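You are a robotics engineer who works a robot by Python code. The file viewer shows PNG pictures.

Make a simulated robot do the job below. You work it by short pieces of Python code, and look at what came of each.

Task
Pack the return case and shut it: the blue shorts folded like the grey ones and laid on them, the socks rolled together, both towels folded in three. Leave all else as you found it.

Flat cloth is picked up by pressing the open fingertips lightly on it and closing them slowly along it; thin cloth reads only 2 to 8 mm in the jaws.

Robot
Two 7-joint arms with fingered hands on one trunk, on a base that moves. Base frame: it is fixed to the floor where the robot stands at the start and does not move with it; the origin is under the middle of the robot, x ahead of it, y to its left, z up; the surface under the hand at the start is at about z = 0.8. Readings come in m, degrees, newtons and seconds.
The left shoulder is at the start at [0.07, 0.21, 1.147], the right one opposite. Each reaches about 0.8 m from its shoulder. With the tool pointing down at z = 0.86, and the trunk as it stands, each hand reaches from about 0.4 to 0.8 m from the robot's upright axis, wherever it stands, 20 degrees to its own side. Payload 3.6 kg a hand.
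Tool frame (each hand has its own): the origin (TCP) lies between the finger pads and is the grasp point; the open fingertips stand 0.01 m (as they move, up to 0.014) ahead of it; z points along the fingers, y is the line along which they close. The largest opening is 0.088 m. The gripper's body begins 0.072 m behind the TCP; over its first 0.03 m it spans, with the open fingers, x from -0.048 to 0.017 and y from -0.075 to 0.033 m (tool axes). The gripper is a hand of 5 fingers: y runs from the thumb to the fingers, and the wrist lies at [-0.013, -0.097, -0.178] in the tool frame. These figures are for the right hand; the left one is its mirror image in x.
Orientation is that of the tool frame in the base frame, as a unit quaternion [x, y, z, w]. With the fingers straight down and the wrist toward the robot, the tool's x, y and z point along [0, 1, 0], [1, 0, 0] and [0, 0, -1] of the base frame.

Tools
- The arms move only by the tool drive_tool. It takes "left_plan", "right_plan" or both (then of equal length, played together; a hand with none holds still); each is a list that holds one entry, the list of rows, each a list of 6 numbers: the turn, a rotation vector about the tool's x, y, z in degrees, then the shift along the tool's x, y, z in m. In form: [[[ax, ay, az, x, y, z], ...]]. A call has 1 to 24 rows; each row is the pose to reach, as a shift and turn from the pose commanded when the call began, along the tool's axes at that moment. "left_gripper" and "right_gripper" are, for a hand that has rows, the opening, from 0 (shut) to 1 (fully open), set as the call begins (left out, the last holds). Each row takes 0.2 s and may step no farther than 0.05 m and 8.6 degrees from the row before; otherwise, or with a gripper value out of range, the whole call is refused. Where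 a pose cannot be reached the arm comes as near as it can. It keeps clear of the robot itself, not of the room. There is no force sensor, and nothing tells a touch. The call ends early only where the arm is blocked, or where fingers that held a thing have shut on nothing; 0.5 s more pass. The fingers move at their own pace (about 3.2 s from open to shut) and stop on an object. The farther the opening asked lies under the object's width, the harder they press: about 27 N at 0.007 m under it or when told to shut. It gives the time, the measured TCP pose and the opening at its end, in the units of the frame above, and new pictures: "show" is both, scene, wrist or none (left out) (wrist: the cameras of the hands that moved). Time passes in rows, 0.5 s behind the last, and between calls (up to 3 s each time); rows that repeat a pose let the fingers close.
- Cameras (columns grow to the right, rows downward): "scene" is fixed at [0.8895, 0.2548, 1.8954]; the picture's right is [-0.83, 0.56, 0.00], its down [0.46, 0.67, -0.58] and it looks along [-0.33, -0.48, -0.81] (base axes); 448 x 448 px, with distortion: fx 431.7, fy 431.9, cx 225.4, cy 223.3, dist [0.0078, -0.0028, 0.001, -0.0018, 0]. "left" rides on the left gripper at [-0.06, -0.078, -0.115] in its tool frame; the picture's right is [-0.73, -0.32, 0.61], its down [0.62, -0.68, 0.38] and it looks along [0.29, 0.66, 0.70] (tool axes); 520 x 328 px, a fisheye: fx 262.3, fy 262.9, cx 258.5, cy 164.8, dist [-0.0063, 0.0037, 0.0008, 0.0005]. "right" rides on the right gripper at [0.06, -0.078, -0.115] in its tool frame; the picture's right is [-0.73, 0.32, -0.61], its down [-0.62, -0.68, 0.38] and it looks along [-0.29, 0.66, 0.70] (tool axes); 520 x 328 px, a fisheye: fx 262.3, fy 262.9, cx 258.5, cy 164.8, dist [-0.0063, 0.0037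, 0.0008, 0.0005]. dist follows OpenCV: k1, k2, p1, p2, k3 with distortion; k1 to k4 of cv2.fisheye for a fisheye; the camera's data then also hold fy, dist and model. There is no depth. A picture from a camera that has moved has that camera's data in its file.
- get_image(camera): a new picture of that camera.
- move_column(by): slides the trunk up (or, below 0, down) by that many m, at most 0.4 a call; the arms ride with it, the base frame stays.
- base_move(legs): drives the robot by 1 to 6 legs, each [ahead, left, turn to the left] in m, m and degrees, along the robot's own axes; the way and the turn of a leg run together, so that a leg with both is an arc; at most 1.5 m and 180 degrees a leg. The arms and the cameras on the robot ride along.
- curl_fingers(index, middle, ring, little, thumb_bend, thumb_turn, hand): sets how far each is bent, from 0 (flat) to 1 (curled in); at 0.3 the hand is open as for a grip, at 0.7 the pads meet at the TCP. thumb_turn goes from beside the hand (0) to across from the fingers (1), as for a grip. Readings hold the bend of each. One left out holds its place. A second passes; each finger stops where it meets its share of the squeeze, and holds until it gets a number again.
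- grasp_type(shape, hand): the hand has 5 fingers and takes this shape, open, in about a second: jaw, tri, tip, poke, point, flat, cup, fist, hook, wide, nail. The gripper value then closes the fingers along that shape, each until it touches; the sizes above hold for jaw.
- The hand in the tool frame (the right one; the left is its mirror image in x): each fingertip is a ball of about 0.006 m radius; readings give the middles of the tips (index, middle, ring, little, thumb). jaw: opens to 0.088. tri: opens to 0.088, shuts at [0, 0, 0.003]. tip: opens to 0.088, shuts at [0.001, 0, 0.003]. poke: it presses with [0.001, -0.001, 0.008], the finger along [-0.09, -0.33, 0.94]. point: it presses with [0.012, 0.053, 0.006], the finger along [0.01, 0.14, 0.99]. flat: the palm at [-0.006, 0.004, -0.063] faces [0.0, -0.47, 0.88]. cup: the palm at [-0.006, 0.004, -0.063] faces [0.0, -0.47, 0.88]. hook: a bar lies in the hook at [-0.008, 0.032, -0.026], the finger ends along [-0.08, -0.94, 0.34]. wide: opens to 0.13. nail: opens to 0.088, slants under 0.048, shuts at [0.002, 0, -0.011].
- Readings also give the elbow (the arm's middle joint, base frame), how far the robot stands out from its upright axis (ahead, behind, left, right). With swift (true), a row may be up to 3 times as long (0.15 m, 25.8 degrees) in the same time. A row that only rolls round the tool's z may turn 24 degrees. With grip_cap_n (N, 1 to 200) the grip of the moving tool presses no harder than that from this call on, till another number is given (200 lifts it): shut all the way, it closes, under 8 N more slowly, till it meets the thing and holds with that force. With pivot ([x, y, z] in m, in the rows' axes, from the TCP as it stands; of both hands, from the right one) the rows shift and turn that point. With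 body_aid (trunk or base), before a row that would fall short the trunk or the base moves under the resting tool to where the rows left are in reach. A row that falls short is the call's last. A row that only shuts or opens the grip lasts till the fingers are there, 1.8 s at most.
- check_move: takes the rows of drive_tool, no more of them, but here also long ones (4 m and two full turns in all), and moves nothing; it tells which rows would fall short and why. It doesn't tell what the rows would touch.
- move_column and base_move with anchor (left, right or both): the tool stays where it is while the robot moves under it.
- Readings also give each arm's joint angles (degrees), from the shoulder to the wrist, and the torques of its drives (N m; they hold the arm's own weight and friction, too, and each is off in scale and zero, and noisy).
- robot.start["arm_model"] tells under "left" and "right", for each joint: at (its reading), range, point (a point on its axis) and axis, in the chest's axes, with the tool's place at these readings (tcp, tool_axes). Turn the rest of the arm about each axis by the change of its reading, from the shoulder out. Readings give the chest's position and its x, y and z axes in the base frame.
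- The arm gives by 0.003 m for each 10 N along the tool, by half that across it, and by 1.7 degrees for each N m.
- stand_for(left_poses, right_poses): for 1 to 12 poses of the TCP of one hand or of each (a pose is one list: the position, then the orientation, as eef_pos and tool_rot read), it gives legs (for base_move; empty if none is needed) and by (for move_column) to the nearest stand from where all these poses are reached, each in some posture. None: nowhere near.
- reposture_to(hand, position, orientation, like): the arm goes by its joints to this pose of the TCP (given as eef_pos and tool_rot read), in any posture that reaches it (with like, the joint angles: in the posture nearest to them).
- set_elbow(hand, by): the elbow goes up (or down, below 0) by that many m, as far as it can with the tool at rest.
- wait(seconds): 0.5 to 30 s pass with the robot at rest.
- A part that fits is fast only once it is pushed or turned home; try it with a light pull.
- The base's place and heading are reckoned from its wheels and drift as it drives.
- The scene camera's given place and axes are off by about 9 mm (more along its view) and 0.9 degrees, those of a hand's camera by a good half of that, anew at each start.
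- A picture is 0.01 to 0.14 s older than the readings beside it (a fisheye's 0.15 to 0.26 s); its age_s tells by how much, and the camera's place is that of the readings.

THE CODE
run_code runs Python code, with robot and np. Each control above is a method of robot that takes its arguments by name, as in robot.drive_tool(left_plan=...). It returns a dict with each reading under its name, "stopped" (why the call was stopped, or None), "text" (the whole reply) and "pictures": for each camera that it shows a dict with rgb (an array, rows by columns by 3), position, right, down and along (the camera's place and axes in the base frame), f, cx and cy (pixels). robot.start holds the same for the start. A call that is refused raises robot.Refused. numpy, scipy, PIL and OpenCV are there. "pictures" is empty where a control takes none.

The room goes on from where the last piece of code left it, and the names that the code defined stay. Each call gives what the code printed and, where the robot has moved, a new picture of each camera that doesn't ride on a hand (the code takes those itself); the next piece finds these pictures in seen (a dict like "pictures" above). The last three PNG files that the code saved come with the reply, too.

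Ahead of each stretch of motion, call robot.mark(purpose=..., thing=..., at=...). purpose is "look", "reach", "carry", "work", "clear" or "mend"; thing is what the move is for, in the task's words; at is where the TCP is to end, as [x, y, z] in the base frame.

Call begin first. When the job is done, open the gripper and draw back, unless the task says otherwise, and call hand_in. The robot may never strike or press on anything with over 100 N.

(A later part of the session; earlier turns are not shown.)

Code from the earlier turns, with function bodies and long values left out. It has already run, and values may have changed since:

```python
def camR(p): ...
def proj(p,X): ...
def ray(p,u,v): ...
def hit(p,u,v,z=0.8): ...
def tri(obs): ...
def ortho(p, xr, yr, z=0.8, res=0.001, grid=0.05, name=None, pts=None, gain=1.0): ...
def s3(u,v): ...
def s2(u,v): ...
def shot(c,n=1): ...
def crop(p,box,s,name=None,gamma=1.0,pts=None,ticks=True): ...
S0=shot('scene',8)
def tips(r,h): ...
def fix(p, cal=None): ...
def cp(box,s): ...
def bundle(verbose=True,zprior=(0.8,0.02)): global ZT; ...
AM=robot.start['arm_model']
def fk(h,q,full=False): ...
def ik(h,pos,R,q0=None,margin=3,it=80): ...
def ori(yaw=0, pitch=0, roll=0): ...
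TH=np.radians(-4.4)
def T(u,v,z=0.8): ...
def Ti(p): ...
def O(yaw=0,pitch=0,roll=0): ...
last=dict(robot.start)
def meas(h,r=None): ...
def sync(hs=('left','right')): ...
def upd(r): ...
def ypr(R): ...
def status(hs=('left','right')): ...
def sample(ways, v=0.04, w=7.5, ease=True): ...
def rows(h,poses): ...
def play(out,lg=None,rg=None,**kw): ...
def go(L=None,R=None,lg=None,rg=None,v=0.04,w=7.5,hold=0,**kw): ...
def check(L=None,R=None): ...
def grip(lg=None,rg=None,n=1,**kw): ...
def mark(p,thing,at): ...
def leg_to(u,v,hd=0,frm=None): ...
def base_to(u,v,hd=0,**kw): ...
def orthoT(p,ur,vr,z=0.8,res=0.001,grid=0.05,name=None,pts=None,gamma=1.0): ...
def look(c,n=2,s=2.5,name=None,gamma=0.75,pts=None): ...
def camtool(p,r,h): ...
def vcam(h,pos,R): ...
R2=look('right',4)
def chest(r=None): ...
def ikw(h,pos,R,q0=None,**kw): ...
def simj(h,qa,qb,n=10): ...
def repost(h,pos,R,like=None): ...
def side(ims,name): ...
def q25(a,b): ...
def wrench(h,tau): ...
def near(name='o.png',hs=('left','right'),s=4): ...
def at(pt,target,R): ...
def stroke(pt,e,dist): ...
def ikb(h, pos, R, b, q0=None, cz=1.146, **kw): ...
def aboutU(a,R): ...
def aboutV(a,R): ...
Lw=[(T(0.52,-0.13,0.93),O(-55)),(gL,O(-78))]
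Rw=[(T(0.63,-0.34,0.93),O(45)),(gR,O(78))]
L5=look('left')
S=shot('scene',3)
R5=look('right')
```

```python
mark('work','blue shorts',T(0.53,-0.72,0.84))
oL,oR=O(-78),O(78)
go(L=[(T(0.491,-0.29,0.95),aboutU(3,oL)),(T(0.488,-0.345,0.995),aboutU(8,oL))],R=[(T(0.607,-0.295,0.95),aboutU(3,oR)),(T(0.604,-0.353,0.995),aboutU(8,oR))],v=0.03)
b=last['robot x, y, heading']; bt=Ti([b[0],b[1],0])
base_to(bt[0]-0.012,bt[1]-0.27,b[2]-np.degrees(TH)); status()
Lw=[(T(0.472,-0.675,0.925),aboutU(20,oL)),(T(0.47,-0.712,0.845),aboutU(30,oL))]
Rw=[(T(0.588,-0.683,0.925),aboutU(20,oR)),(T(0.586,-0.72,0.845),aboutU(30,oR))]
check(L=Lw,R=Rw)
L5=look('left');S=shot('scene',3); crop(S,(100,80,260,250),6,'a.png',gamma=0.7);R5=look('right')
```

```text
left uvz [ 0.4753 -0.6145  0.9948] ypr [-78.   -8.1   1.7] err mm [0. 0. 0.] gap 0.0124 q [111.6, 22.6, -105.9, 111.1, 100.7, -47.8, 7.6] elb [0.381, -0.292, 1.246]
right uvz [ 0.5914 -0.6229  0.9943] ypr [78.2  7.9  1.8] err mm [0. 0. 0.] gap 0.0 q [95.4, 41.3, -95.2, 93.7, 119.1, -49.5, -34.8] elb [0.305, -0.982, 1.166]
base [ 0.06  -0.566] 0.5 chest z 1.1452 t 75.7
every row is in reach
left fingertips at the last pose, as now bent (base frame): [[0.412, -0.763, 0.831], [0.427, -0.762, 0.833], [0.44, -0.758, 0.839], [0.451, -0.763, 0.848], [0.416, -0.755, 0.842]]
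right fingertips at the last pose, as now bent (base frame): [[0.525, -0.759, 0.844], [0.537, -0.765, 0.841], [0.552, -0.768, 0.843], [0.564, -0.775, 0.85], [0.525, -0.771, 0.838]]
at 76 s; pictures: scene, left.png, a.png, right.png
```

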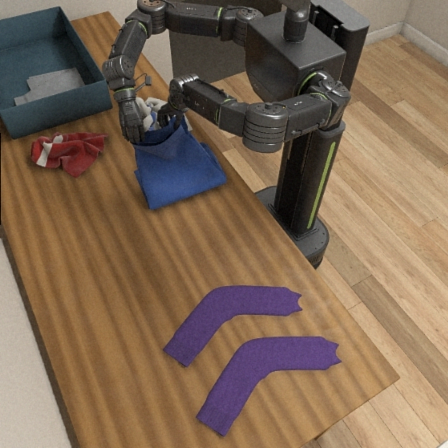

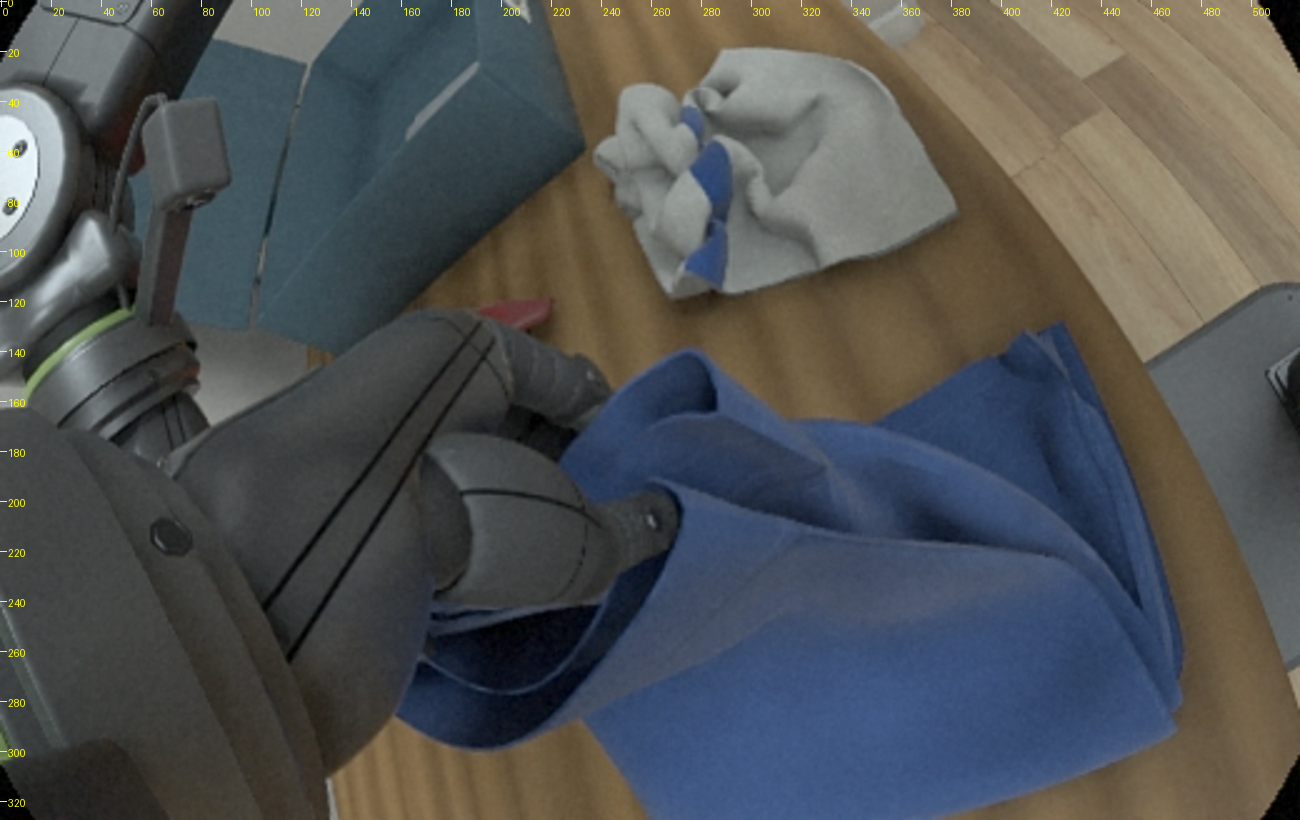

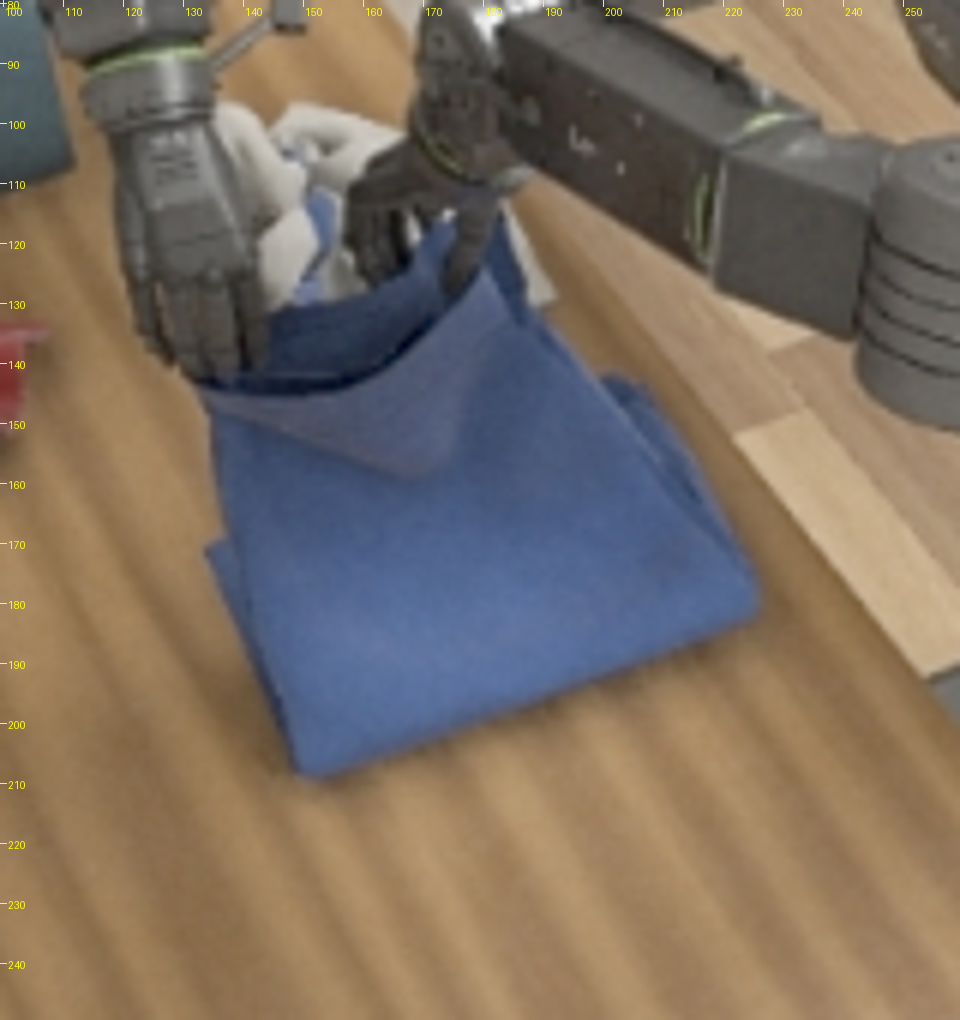

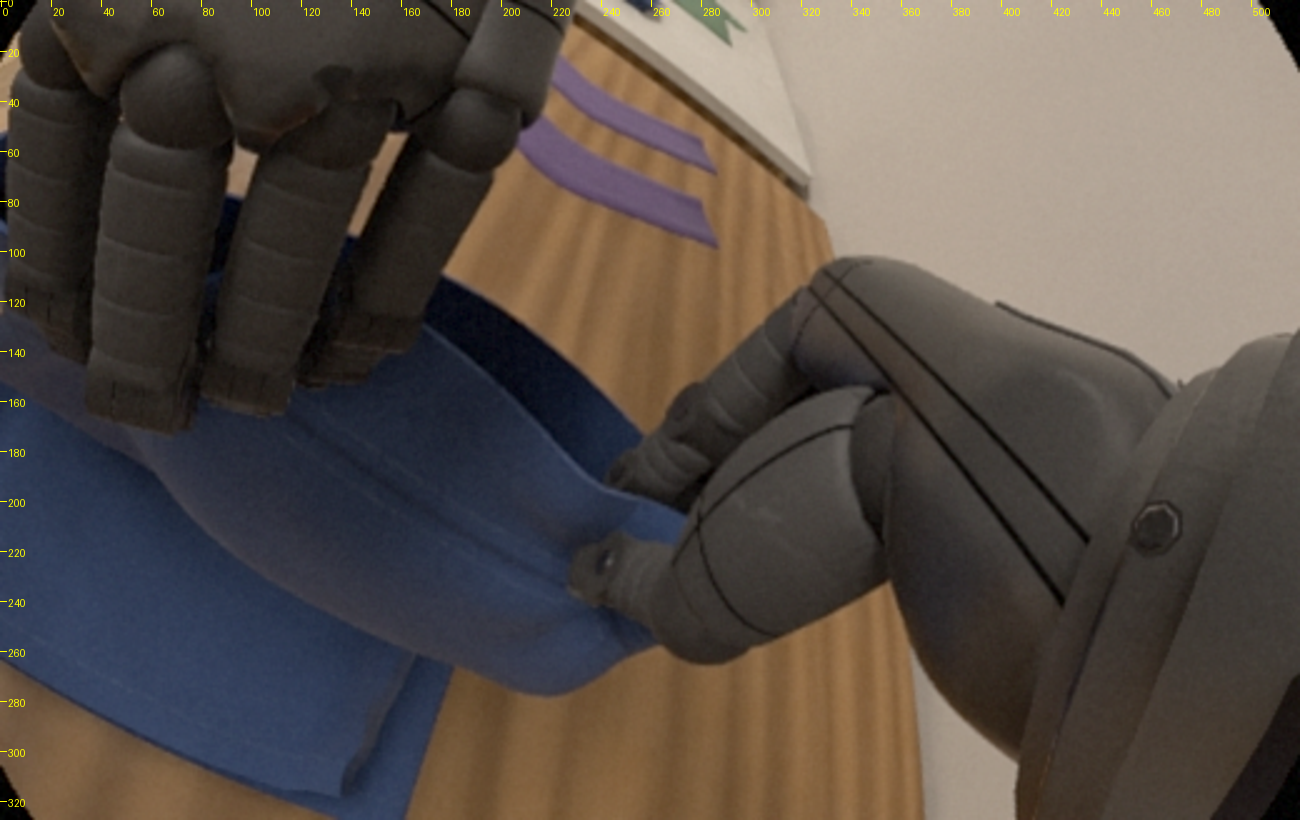

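```python
go(L=Lw,R=Rw,v=0.028); status()
L5=look('left');S=shot('scene',4); R5=look('right')
side([orthoT(fix(S),(0.28,0.72),(-0.88,-0.42),z=0.815,res=0.0006,gamma=0.7),crop(S,(110,90,240,220),5.5,gamma=0.7)],'o.png')
```

```text
left uvz [ 0.4701 -0.7123  0.8453] ypr [-79.4 -29.2   5.9] err mm [ 0.1 -0.3  0.3] gap 0.0124 q [89.2, -10.2, -107.2, 79.2, 84.7, -66.4, 11.7] elb [0.39, -0.467, 1.133]
right uvz [ 0.5869 -0.7184  0.8457] ypr [79.3 29.4  5.9] err mm [0.9 1.6 0.7] gap 0.0 q [57.1, 51.1, -75.0, 79.1, 143.3, -51.4, -84.0] elb [0.238, -1.018, 1.036]
base [ 0.06  -0.566] 0.5 chest z 1.1456 t 78.3
at 78 s; pictures: scene, left.png, right.png, o.png
```

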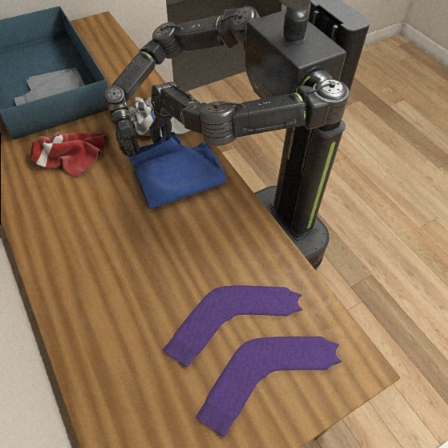

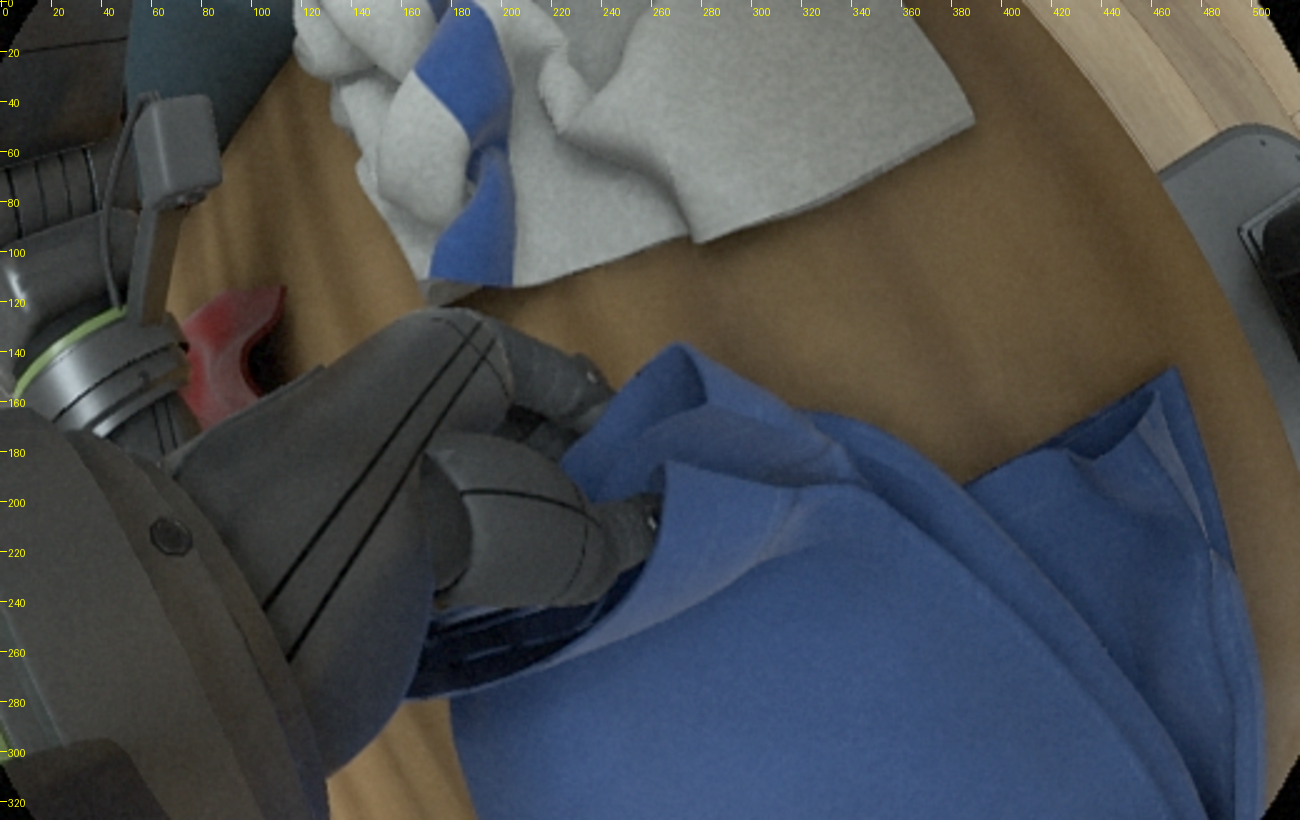

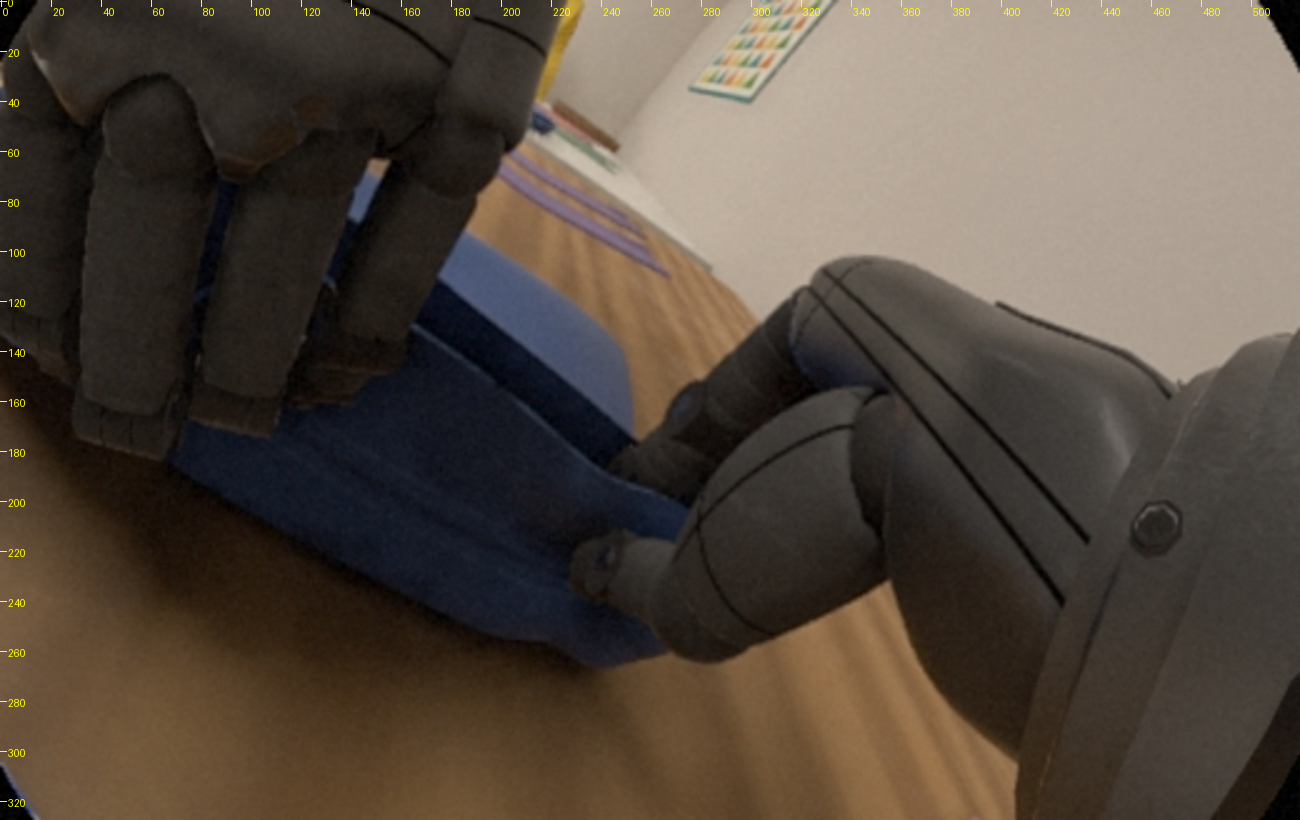

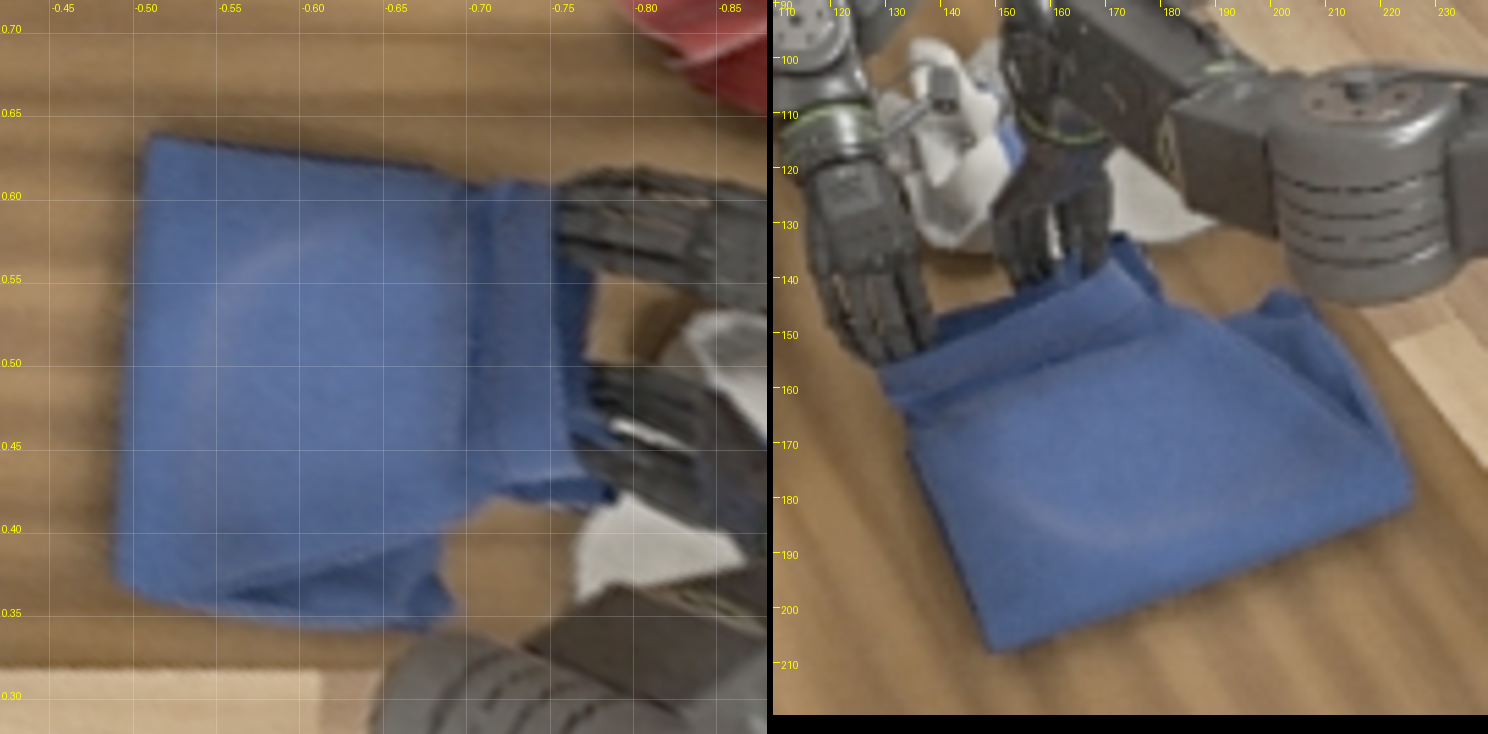

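```python
mark('clear','blue shorts',T(0.53,-0.75,0.95))
go(L=[(T(0.47,-0.712,0.838),aboutU(34,oL))],R=[(T(0.586,-0.72,0.838),aboutU(34,oR))],lg=0.35,rg=0.35,hold=4)
Lw=[(T(0.47,-0.735,0.862),aboutU(32,oL)),(T(0.465,-0.72,0.95),aboutU(15,O(-65)))]
Rw=[(T(0.586,-0.748,0.86),aboutU(32,oR)),(T(0.595,-0.79,0.95),aboutU(15,O(60)))]
go(L=Lw,R=Rw,v=[0.016,0.03]); status()
L5=look('left');S=shot('scene',4); R5=look('right')
side([orthoT(fix(S),(0.28,0.72),(-0.88,-0.42),z=0.815,res=0.0006,gamma=0.7),crop(S,(110,90,240,220),5.5,gamma=0.7)],'o.png')
```

```text
left uvz [ 0.465  -0.7187  0.9505] ypr [-65.8 -13.6   6.4] err mm [0.  1.3 0.5] gap 0.031 q [95.6, 0.3, -94.8, 97.1, 76.7, -67.8, 33.3] elb [0.402, -0.413, 1.173]
right uvz [ 0.595  -0.7872  0.9506] ypr [60.6 13.   7.5] err mm [0.  2.8 0.6] gap 0.0307 q [74.2, 64.1, -76.9, 94.5, 119.1, -51.2, -40.4] elb [0.207, -1.058, 1.108]
base [ 0.06  -0.566] 0.5 chest z 1.1449 t 82.2
at 82 s; pictures: scene, left.png, right.png, o.png
```

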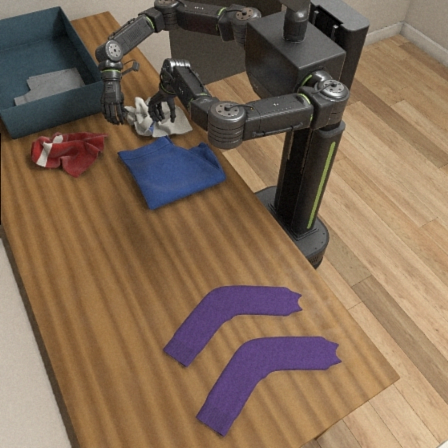

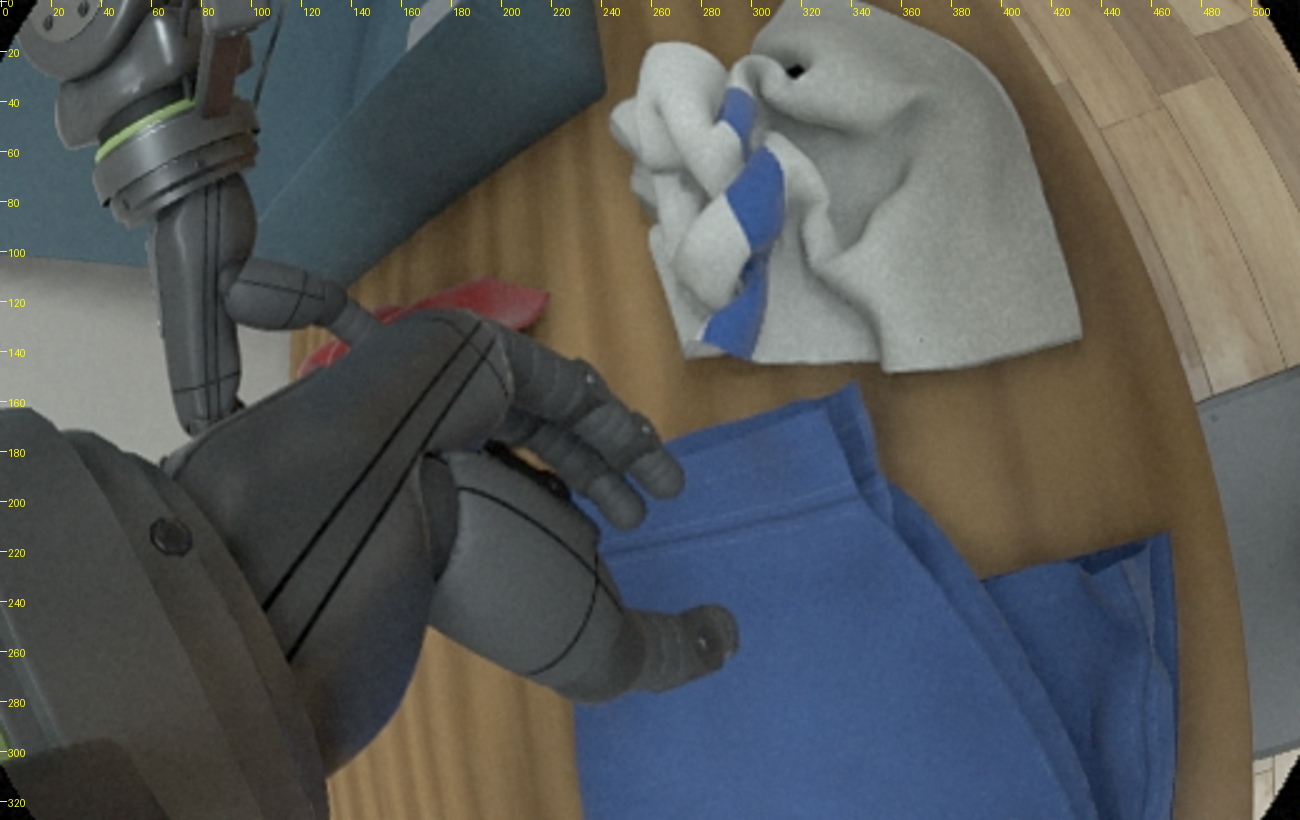

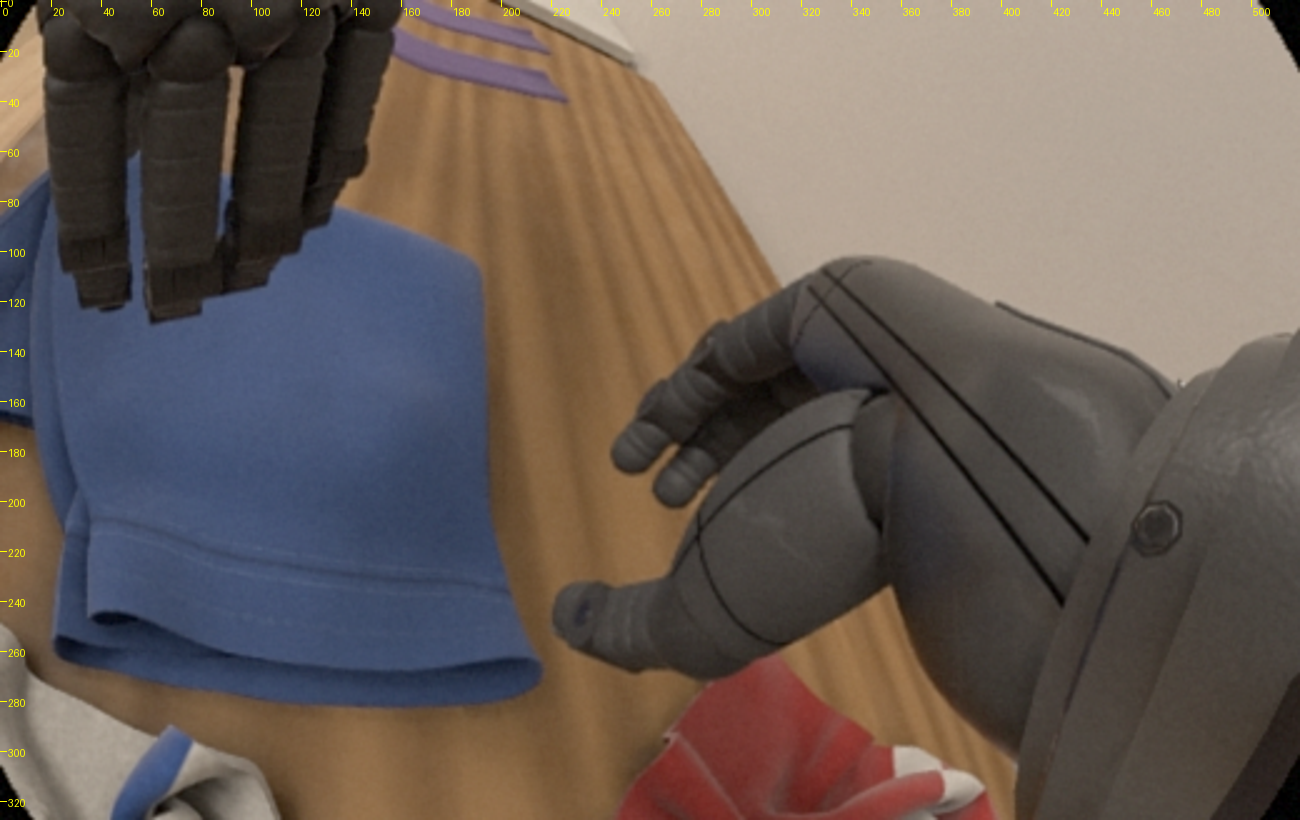

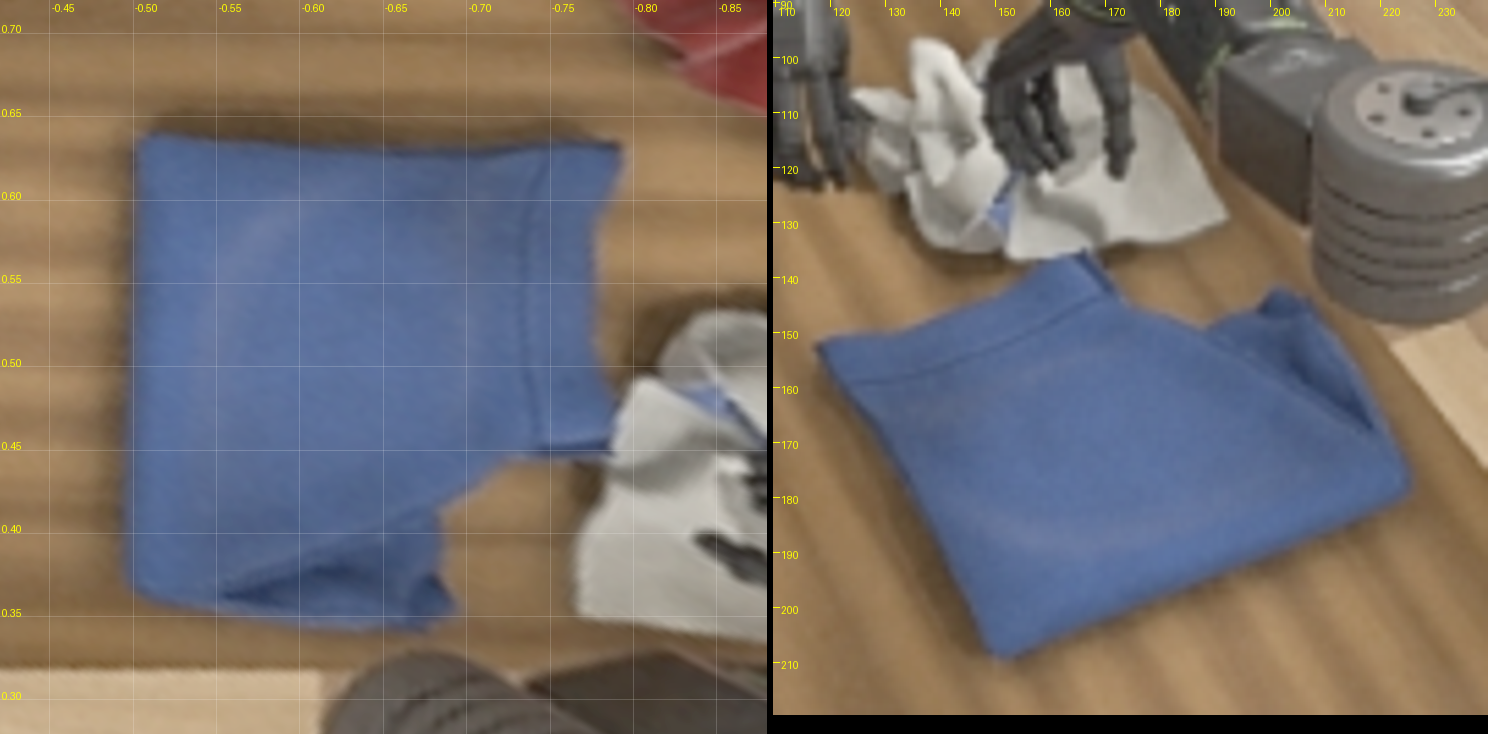

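```python
Sf=fix(S0)
def hitplane(p,u,v,axis,val):
    d=Ti(ray(p,u,v)); o=Ti(np.array(p['position'])); return (o+d*(val-o[axis])/d[axis]).round(4)
A_=Ti(hit(Sf,111.8,107,0.8)); print('near-left bottom',A_,'far-left bottom',Ti(hit(Sf,12.3,138.3,0.8)))
print('near-left top',hitplane(Sf,105,78.3,1,A_[1]),hitplane(Sf,105,78.3,0,A_[0]))
for z in (0.92,0.925,0.93):
    print(z,'near-right top',Ti(hit(Sf,59.3,5.5,z)).round(3),'R2 far-left top',Ti(hit(fix(R2),*q25(95,165),z)).round(3),'R2 far-right top',Ti(hit(fix(R2),*q25(697,143),z)).round(3),'near rim',Ti(hit(fix(R2),*q25(480,795),z)).round(3))
print('inner far right bottom',Ti(hit(fix(R2),*q25(632,212),0.806)).round(3),'inner near right bottom',Ti(hit(Sf,66.5,33.5,0.806)).round(3))
for nm,a,b in [('waist corner',(13.3,97.8),(378,288)),('fold corner',(75.3,66.6),(614,553)),('leg1',(26.2,79.3),(510,341)),('leg2',(28.5,76.7),(530,351))]:
    X,res=tri([(Sf,*a),(fix(R2),*q25(*b))]); print(nm,Ti(X).round(3),res)
Sf=fix(S)
for nm,a,b in [('blue far fold corner',(150,208.5),(481,268)),('blue waist far',(117,152.5),(542,668))]:
    X,res=tri([(Sf,*a),(fix(R5),*q25(*b))]); print(nm,Ti(X).round(3),res)
orthoT(fix(R2),(0.48,1.0),(-1.7,-1.0),z=0.925,res=0.0006,name='o.png',gamma=0.7)
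```

```text
near-left bottom [ 0.55637336 -1.04646292  0.8       ] far-left bottom [ 0.93157856 -1.05943375  0.8       ]
near-left top [ 0.5544 -1.0465  0.9289] [ 0.5564 -1.0377  0.9351]
0.92 near-right top [ 0.537 -1.638  0.92 ] R2 far-left top [ 0.942 -1.045  0.92 ] R2 far-right top [ 0.935 -1.64   0.92 ] near rim [ 0.554 -1.1    0.92 ]
0.925 near-right top [ 0.539 -1.628  0.925] R2 far-left top [ 0.937 -1.044  0.925] R2 far-right top [ 0.93  -1.629  0.925] near rim [ 0.556 -1.099  0.925]
0.93 near-right top [ 0.54  -1.618  0.93 ] R2 far-left top [ 0.932 -1.044  0.93 ] R2 far-right top [ 0.925 -1.618  0.93 ] near rim [ 0.557 -1.097  0.93 ]
inner far right bottom [ 0.922 -1.622  0.806] inner near right bottom [ 0.547 -1.615  0.806]
waist corner [ 0.87  -1.251  0.824] [0.0001 0.0001]
fold corner [ 0.603 -1.326  0.826] [0.0039 0.0039]
leg1 [ 0.796 -1.343  0.824] [0.0007 0.0007]
leg2 [ 0.784 -1.359  0.821] [0.0007 0.0007]
blue far fold corner [ 0.64  -0.509  0.816] [0.0027 0.0027]
blue waist far [ 0.638 -0.776  0.829] [0.0004 0.0004]
at 82 s; pictures: o.png
```

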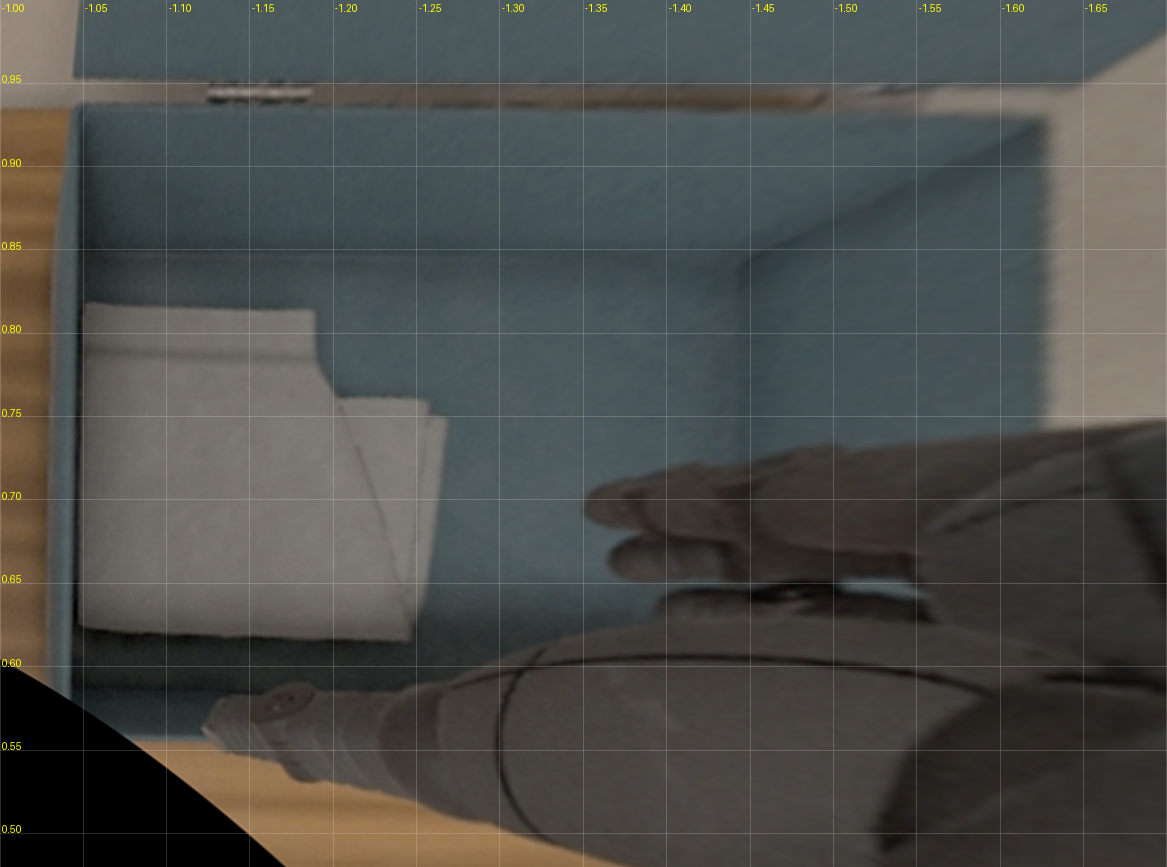

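```python
for b in ((0.10,-0.12,-45),(0.06,-0.15,-40),(0.05,-0.22,-30),(0.12,-0.08,-50)):
    print(b)
    print(' pick',ikb('left',T(0.595,-0.505,0.82),O(-95,30),b),ikb('right',T(0.405,-0.50,0.82),O(-80,30),b))
    print(' up',ikb('left',T(0.595,-0.66,1.13),O(-95,20),b),ikb('right',T(0.405,-0.66,1.13),O(-80,20),b))
for b in ((0.16,-1.21,0),(0.13,-1.21,0)):
    print(b)
    for u,z,p in ((0.8,1.26,20),(0.89,1.10,30),(0.625,0.90,20)):
        print(' ',ikb('left',T(u,-1.115,z),O(-5,p),b),ikb('right',T(u,-1.305,z),O(10,p),b))
```

```text
(0.1, -0.12, -45)
 pick ([72, 38, -103, 78, 19, 6, 58], np.float64(0.0), [0.59, -0.08, 1.06]) ([111, -14, -144, 104, 68, -78, 158], np.float64(0.065), [0.27, -0.45, 1.23])
 up ([100, 0, -83, 24, 115, -51, -33], np.float64(0.0), [0.49, -0.25, 1.2]) ([138, 21, -132, 100, 74, -77, 107], np.float64(0.0), [0.09, -0.53, 1.35])
(0.06, -0.15, -40)
 pick ([80, 31, -117, 68, 34, 18, 52], np.float64(0.0), [0.54, -0.1, 1.08]) ([112, -16, -144, 101, 73, -78, 158], np.float64(0.066), [0.26, -0.46, 1.23])
 up ([99, -4, -77, 17, 115, -55, -42], np.float64(0.013), [0.42, -0.28, 1.21]) ([140, 18, -135, 99, 79, -78, 111], np.float64(0.0), [0.09, -0.55, 1.36])
(0.05, -0.22, -30)
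 pick ([84, 25, -126, 67, 39, 26, 49], np.float64(0.0), [0.52, -0.12, 1.1]) ([117, -20, -144, 109, 85, -78, 169], np.float64(0.071), [0.29, -0.46, 1.25])
 up ([100, -12, -77, 11, 121, -60, -49], np.float64(0.005), [0.42, -0.29, 1.21]) ([152, 16, -144, 111, 88, -78, 121], np.float64(0.004), [0.11, -0.58, 1.4])
(0.12, -0.08, -50)
 pick ([68, 39, -98, 79, 13, 1, 63], np.float64(0.0), [0.61, -0.07, 1.05]) ([106, -9, -144, 101, 57, -78, 152], np.float64(0.057), [0.24, -0.45, 1.21])
 up ([101, -5, -82, 11, 115, -53, -37], np.float64(0.001), [0.48, -0.26, 1.21]) ([129, 24, -123, 94, 67, -78, 99], np.float64(0.0), [0.08, -0.51, 1.32])
(0.16, -1.21, 0)
  ([125, 28, -97, 80, 76, -66, 53], np.float64(0.0), [0.46, -0.88, 1.31]) ([125, 30, -97, 80, 79, -63, 47], np.float64(0.0), [0.46, -1.55, 1.3])
  ([106, 27, -104, 79, 43, -47, 73], np.float64(0.0), [0.51, -0.88, 1.22]) ([105, 29, -104, 78, 46, -41, 67], np.float64(0.0), [0.5, -1.54, 1.22])
  ([103, 35, -130, 135, 15, -78, 118], np.float64(0.0), [0.49, -0.84, 1.19]) ([88, 46, -114, 135, 11, -75, 100], np.float64(0.0), [0.46, -1.62, 1.13])
(0.13, -1.21, 0)
  ([123, 24, -98, 71, 77, -64, 47], np.float64(0.0), [0.45, -0.9, 1.3]) ([123, 26, -97, 71, 81, -60, 41], np.float64(0.0), [0.44, -1.53, 1.3])
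  ([104, 22, -104, 68, 47, -42, 67], np.float64(0.0), [0.49, -0.91, 1.21]) ([104, 24, -104, 67, 51, -37, 60], np.float64(0.0), [0.49, -1.52, 1.21])
  ([88, 42, -113, 129, 15, -76, 102], np.float64(0.0), [0.45, -0.81, 1.13]) ([88, 45, -113, 129, 13, -70, 98], np.float64(0.0), [0.44, -1.62, 1.13])
at 82 s; pictures: none, as the robot has not moved
```

```python
def best(h,pos,R,b,cz=1.146,margin=6):
    for q0 in ([95,45,-115,95,55,-48,65],[60,40,-75,100,10,-50,90],[40,30,-50,100,-10,-40,90]):
        r=ikb(h,pos,R,b,q0,cz=cz,margin=margin,it=50)
        if r[1]<0.002: return r
    return r
for hd in (-45,-55,-65):
  for bu,bv in ((0.12,-0.08),(0.18,-0.05),(0.2,0.0),(0.2,-0.1)):
    b=(bu,bv,hd)
    print(b,'L',best('left',T(0.595,-0.505,0.82),O(-95,28),b)[:2],'R',[best('right',T(0.405,-0.50,0.82),O(y,28),b)[:2] for y in (-80,-65)])
```

```text
(0.12, -0.08, -45) L ([75, 30, -107, 73, 24, 4, 58], np.float64(0.0)) R [([1, -12, -29, 106, -65, -75, 57], np.float64(0.0)), ([3, 4, -35, 114, -47, -74, 53], np.float64(0.0))]
(0.18, -0.05, -45) L ([72, 25, -102, 77, 13, -6, 67], np.float64(0.0)) R [([-4, -2, -25, 116, -57, -75, 54], np.float64(0.0)), ([-1, 16, -31, 123, -39, -74, 55], np.float64(0.0))]
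(0.2, 0.0, -45) L ([73, 14, -104, 65, 17, -4, 67], np.float64(0.0)) R [([-1, 4, -20, 116, -48, -74, 53], np.float64(0.0)), ([6, 32, -35, 121, -28, -75, 65], np.float64(0.0))]
(0.2, -0.1, -45) L ([69, 34, -100, 92, 3, -13, 72], np.float64(0.0)) R [([-12, -5, -30, 122, -65, -75, 55], np.float64(0.0)), ([-9, 14, -35, 128, -47, -75, 55], np.float64(0.0))]
(0.12, -0.08, -55) L ([68, 47, -98, 84, 12, -1, 65], np.float64(0.0)) R [([6, -14, -38, 97, -63, -75, 58], np.float64(0.0)), ([11, 2, -46, 106, -43, -74, 56], np.float64(0.0))]
(0.18, -0.05, -55) L ([67, 41, -97, 88, 3, -11, 74], np.float64(0.0)) R [([3, -4, -35, 109, -56, -75, 55], np.float64(0.0)), ([8, 13, -43, 115, -37, -73, 56], np.float64(0.0))]
(0.2, 0.0, -55) L ([69, 31, -98, 78, 7, -11, 73], np.float64(0.0)) R [([7, 2, -31, 108, -47, -74, 54], np.float64(0.0)), ([20, 28, -50, 114, -25, -75, 67], np.float64(0.0))]
(0.2, -0.1, -55) L ([65, 49, -97, 101, -6, -17, 81], np.float64(0.0)) R [([-7, -6, -38, 115, -63, -75, 55], np.float64(0.0)), ([-1, 11, -44, 122, -45, -74, 53], np.float64(0.0))]
(0.12, -0.08, -65) L ([58, 63, -87, 93, -2, -4, 76], np.float64(0.0)) R [([11, -17, -47, 89, -60, -75, 61], np.float64(0.0)), ([20, -1, -58, 98, -39, -75, 60], np.float64(0.0))]
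(0.18, -0.05, -65) L ([62, 56, -93, 97, -8, -14, 85], np.float64(0.0)) R [([8, -7, -44, 101, -53, -74, 56], np.float64(0.0)), ([21, 12, -57, 108, -32, -75, 61], np.float64(0.0))]
(0.2, 0.0, -65) L ([65, 47, -94, 89, -2, -15, 81], np.float64(0.0)) R [([15, 1, -43, 100, -44, -75, 58], np.float64(0.0)), ([36, 23, -69, 106, -20, -75, 74], np.float64(0.0))]
(0.2, -0.1, -65) L ([61, 63, -96, 109, -18, -20, 93], np.float64(0.0)) R [([-1, -7, -47, 108, -60, -75, 55], np.float64(0.0)), ([6, 7, -53, 116, -42, -73, 53], np.float64(0.0))]
at 82 s; pictures: none, as the robot has not moved
```

```python
def swivel(h,pos,R,b,cz=1.146,n=None):
    # all postures along the elbow circle: returns list of (margin,q,elbow)
    out=[]; rg=np.array(AM[h]['range'])
    for q0 in ([110,40,-130,95,55,-48,65],[90,40,-105,95,45,-48,65],[65,40,-80,100,10,-50,80],[40,30,-55,100,-10,-40,80],[15,15,-30,100,-30,-50,60]):
        q,e,el=ikb(h,pos,R,b,q0,cz=cz,margin=0,it=40)
        if e<0.002:
            m=np.minimum(np.array(q)-rg[:,0],rg[:,1]-np.array(q)); out.append((int(m.min()),q,el))
    return sorted(out,key=lambda a:-a[0])[:1]
for b in ((0.12,-0.05,-55),(0.17,-0.02,-55),(0.17,-0.02,-65),(0.08,0.0,-55)):
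  for cz in (1.146,):
    print(b,cz,'L',swivel('left',T(0.595,-0.505,0.82),aboutU(-25,O(-90)),b,cz))
    for y in (-70,-55):
        print('    R',y,swivel('right',T(0.405,-0.50,0.82),aboutU(-25,O(y)),b,cz))
```

```text
(0.12, -0.05, -55) 1.146 L [(63, [55, 40, -74, 81, 54, -17, 13], [0.6, -0.06, 1.01])]
    R -70 [(1, [101, -9, -143, 97, 47, -80, 139], [0.21, -0.44, 1.18])]
    R -55 [(1, [21, 4, -47, 102, -31, -80, 40], [0.06, -0.33, 0.87])]
(0.17, -0.02, -55) 1.146 L [(57, [65, 35, -90, 82, 24, -17, 52], [0.65, -0.07, 1.03])]
    R -70 [(2, [13, 3, -37, 106, -41, -79, 45], [0.09, -0.27, 0.85])]
    R -55 [(3, [17, 13, -42, 109, -26, -78, 38], [0.06, -0.32, 0.86])]
(0.17, -0.02, -65) 1.146 L [(52, [67, 51, -95, 92, 5, -19, 77], [0.67, -0.08, 1.06])]
    R -70 [(4, [18, -3, -46, 97, -39, -77, 47], [0.09, -0.26, 0.86])]
    R -55 [(7, [22, 4, -49, 101, -26, -74, 36], [0.07, -0.29, 0.87])]
(0.08, 0.0, -55) 1.146 L [(53, [65, 30, -85, 57, 105, -13, -32], [0.55, -0.07, 1.03])]
    R -70 [(4, [27, -6, -39, 83, -41, -77, 52], [0.08, -0.28, 0.89])]
    R -55 [(7, [29, 1, -44, 87, -28, -74, 40], [0.06, -0.31, 0.89])]
at 82 s; pictures: none, as the robot has not moved
```

```python
for b in ((0.2,-0.1,-50),(0.2,-0.05,-55),(0.22,-0.15,-45)):
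  for cz in (1.25,1.32):
    print(b,cz,'L',swivel('left',T(0.595,-0.505,0.82),aboutU(-25,O(-90)),b,cz))
    for y,t in ((-70,25),(-60,15)):
        print('    R',y,t,swivel('right',T(0.405,-0.50,0.82),aboutU(-t,O(y)),b,cz))
```

```text
(0.2, -0.1, -50) 1.25 L [(56, [50, 33, -90, 82, -15, -14, 81], [0.65, -0.09, 1.08])]
    R -70 25 [(9, [-5, 6, -39, 104, -56, -72, 63], [0.07, -0.29, 0.94])]
    R -60 15 [(7, [-1, 13, -40, 110, -34, -74, 52], [0.06, -0.33, 0.95])]
(0.2, -0.1, -50) 1.32 L [(48, [39, 25, -79, 64, -52, -5, 106], [0.61, -0.1, 1.1])]
    R -70 25 [(18, [-5, 3, -37, 88, -62, -63, 74], [0.08, -0.28, 1.01])]
    R -60 15 [(18, [-2, 11, -39, 96, -39, -63, 60], [0.06, -0.32, 1.02])]
(0.2, -0.05, -55) 1.25 L [(54, [51, 31, -88, 75, -14, -13, 81], [0.65, -0.09, 1.08])]
    R -70 25 [(13, [2, 6, -39, 97, -49, -68, 60], [0.08, -0.26, 0.94])]
    R -60 15 [(11, [7, 13, -40, 102, -27, -70, 48], [0.06, -0.31, 0.95])]
(0.2, -0.05, -55) 1.32 L [(45, [39, 22, -73, 56, -52, -2, 105], [0.59, -0.09, 1.1])]
    R -70 25 [(23, [2, 3, -37, 82, -57, -58, 72], [0.09, -0.25, 1.01])]
    R -60 15 [(23, [6, 10, -40, 88, -33, -58, 56], [0.07, -0.29, 1.02])]
(0.22, -0.15, -45) 1.25 L [(54, [50, 34, -93, 90, -19, -17, 81], [0.67, -0.09, 1.07])]
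    R -70 25 [(5, [-15, 7, -40, 111, -62, -76, 67], [0.07, -0.32, 0.95])]
    R -60 15 [(4, [-11, 14, -40, 118, -42, -77, 56], [0.05, -0.36, 0.95])]
(0.22, -0.15, -45) 1.32 L [(50, [41, 27, -89, 73, -52, -11, 109], [0.63, -0.1, 1.11])]
    R -70 25 [(13, [-15, 5, -38, 96, -67, -68, 78], [0.08, -0.32, 1.02])]
    R -60 15 [(15, [-12, 12, -38, 104, -46, -66, 64], [0.06, -0.35, 1.02])]
at 82 s; pictures: none, as the robot has not moved
```

```python
mark('reach','blue shorts',T(0.5,-0.5,0.83))
r=robot.move_column(by=0.16); upd(r); sync()
base_to(0.195,-0.07,-53); status()
oL=aboutU(-25,O(-90)); oR=aboutU(-25,O(-72))
Lw=[(T(0.50,-0.44,1.0),aboutU(-15,O(-100))),(T(0.595,-0.47,0.90),oL)]
Rw=[(T(0.36,-0.55,1.02),aboutU(-12,O(-35))),(T(0.405,-0.465,0.90),oR)]
check(L=Lw+[(T(0.595,-0.505,0.82),oL)],R=Rw+[(T(0.405,-0.5,0.82),oR)])
```

```text
left uvz [ 0.3213 -0.4839  1.1105] ypr [-118.5  -13.6    6.4] err mm [0. 0. 0.] gap 0.031 q [94.7, 0.5, -94.3, 97.3, 75.8, -68.4, 33.2] elb [0.549, -0.297, 1.33]
right uvz [ 0.3452 -0.6281  1.1111] ypr [ 7.9 13.   7.4] err mm [0. 0. 0.] gap 0.0307 q [74.4, 64.2, -77.5, 94.7, 119.2, -50.8, -40.5] elb [-0.084, -0.532, 1.27]
base [ 0.195 -0.062] -52.5 chest z 1.3067 t 88.4
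right hand would fall short: row 2, 3 (row 2: joint 3, 6 at its end (1 is at the shoulder); short by 0.072 m and 19.0 degrees; another posture of the arm reaches the last pose; with body_aid the robot looks for a place from which the rows are in reach)
left fingertips at the last pose, as now bent (base frame): [[0.547, -0.572, 0.825], [0.561, -0.572, 0.826], [0.575, -0.572, 0.829], [0.588, -0.57, 0.838], [0.555, -0.532, 0.808]]
right fingertips at the last pose, as now bent (base frame): [[0.374, -0.55, 0.825], [0.361, -0.553, 0.826], [0.347, -0.554, 0.831], [0.337, -0.555, 0.843], [0.359, -0.513, 0.808]]
at 88 s; pictures: scene
```

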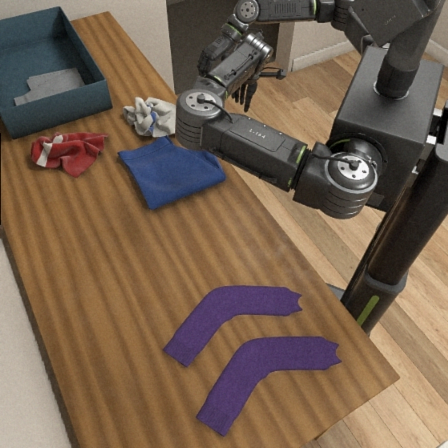

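```python
pR=(T(0.405,-0.475,0.91),oR)
qb,e,el=ikw('right',*pR,[2,6,-37,85,-57,-58,72],margin=10); print(qb,e,el)
simj('right',last['right_joint angles'],qb)
print(ikw('right',T(0.405,-0.5,0.82),oR,qb,margin=10))
for z,v,t in ((1.0,-0.6,20),(1.13,-0.66,20),(1.26,-0.66,20)):
    qb2,e,el=ikw('right',T(0.405,v,z),aboutU(-t,O(-72)),qb,margin=4); print(z,qb2,e,el, ikw('left',T(0.595,v,z),aboutU(-t,O(-90)),[50,33,-90,82,-15,-14,81]))
check(L=Lw+[(T(0.595,-0.505,0.82),oL)])
```

```text
[ -5.8  -1.3 -35.7 106.5 -57.9 -71.   54.8] 0.0 [ 0.086 -0.233  1.   ]
0.0 [ 0.34 -0.63  1.11] [ 7.8 13.   7.2] elb [-0.04 -0.54  1.27]
0.1 [ 0.36 -0.61  1.05] [8.4 4.2 4.8] elb [-0.01 -0.54  1.24]
0.2 [ 0.38 -0.58  1.  ] [ 7.7 -1.7  1.4] elb [ 0.01 -0.54  1.2 ]
0.3 [ 0.4  -0.56  0.96] [ 5.4 -4.6 -2.8] elb [ 0.03 -0.52  1.16]
0.4 [ 0.42 -0.54  0.93] [ 0.7 -4.5 -7. ] elb [ 0.05 -0.5   1.13]
0.5 [ 0.44 -0.52  0.91] [ -6.6  -1.8 -10.5] elb [ 0.06 -0.47  1.09]
0.6 [ 0.46 -0.5   0.9 ] [-16.6   2.8 -12.5] elb [ 0.07 -0.43  1.06]
0.7 [ 0.47 -0.49  0.9 ] [-29.    8.5 -12.7] elb [ 0.08 -0.39  1.03]
0.8 [ 0.46 -0.48  0.9 ] [-43.1  14.1 -11.4] elb [ 0.08 -0.34  1.01]
0.9 [ 0.44 -0.48  0.9 ] [-58.1  19.2  -9.3] elb [ 0.08 -0.29  1.  ]
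1.0 [ 0.41 -0.48  0.91] [-73.6  24.   -7.4] elb [ 0.09 -0.23  1.  ]
(array([ -2.3,   0.3, -33.7,  86.9, -60.8, -60.6,  70.4]), np.float64(0.0), array([ 0.09 , -0.254,  0.999]))
1.0 [ 11.6  -1.8 -18.5 109.4 -34.4 -77.   30.8] 0.0 [ 0.141 -0.312  1.012] (array([  86.9,   16.9, -120.1,   69.6,   26.5,  -11.9,   79.2]), np.float64(0.0), array([ 0.639, -0.194,  1.276]))
1.13 [ 28.1 -19.    1.9 108.8 -36.9 -77.    2.6] 0.0173 [ 0.249 -0.322  1.064] (array([ 1.087e+02,  1.000e-01, -1.440e+02,  5.770e+01, -7.400e+00,
        5.400e+00,  1.463e+02]), np.float64(0.0002), array([ 0.574, -0.243,  1.383]))
1.26 [ 40.8 -19.    3.7 106.7 -37.7 -77.   -1.7] 0.0807 [ 0.279 -0.362  1.106] (array([ 110.5,    8.6, -114.2,   55.1,  112.8,  -28.6,    6.9]), np.float64(0.0), array([ 0.599, -0.216,  1.403]))
every row is in reach
left fingertips at the last pose, as now bent (base frame): [[0.547, -0.572, 0.825], [0.561, -0.572, 0.826], [0.575, -0.572, 0.829], [0.588, -0.57, 0.838], [0.555, -0.532, 0.808]]
at 88 s; pictures: scene
```

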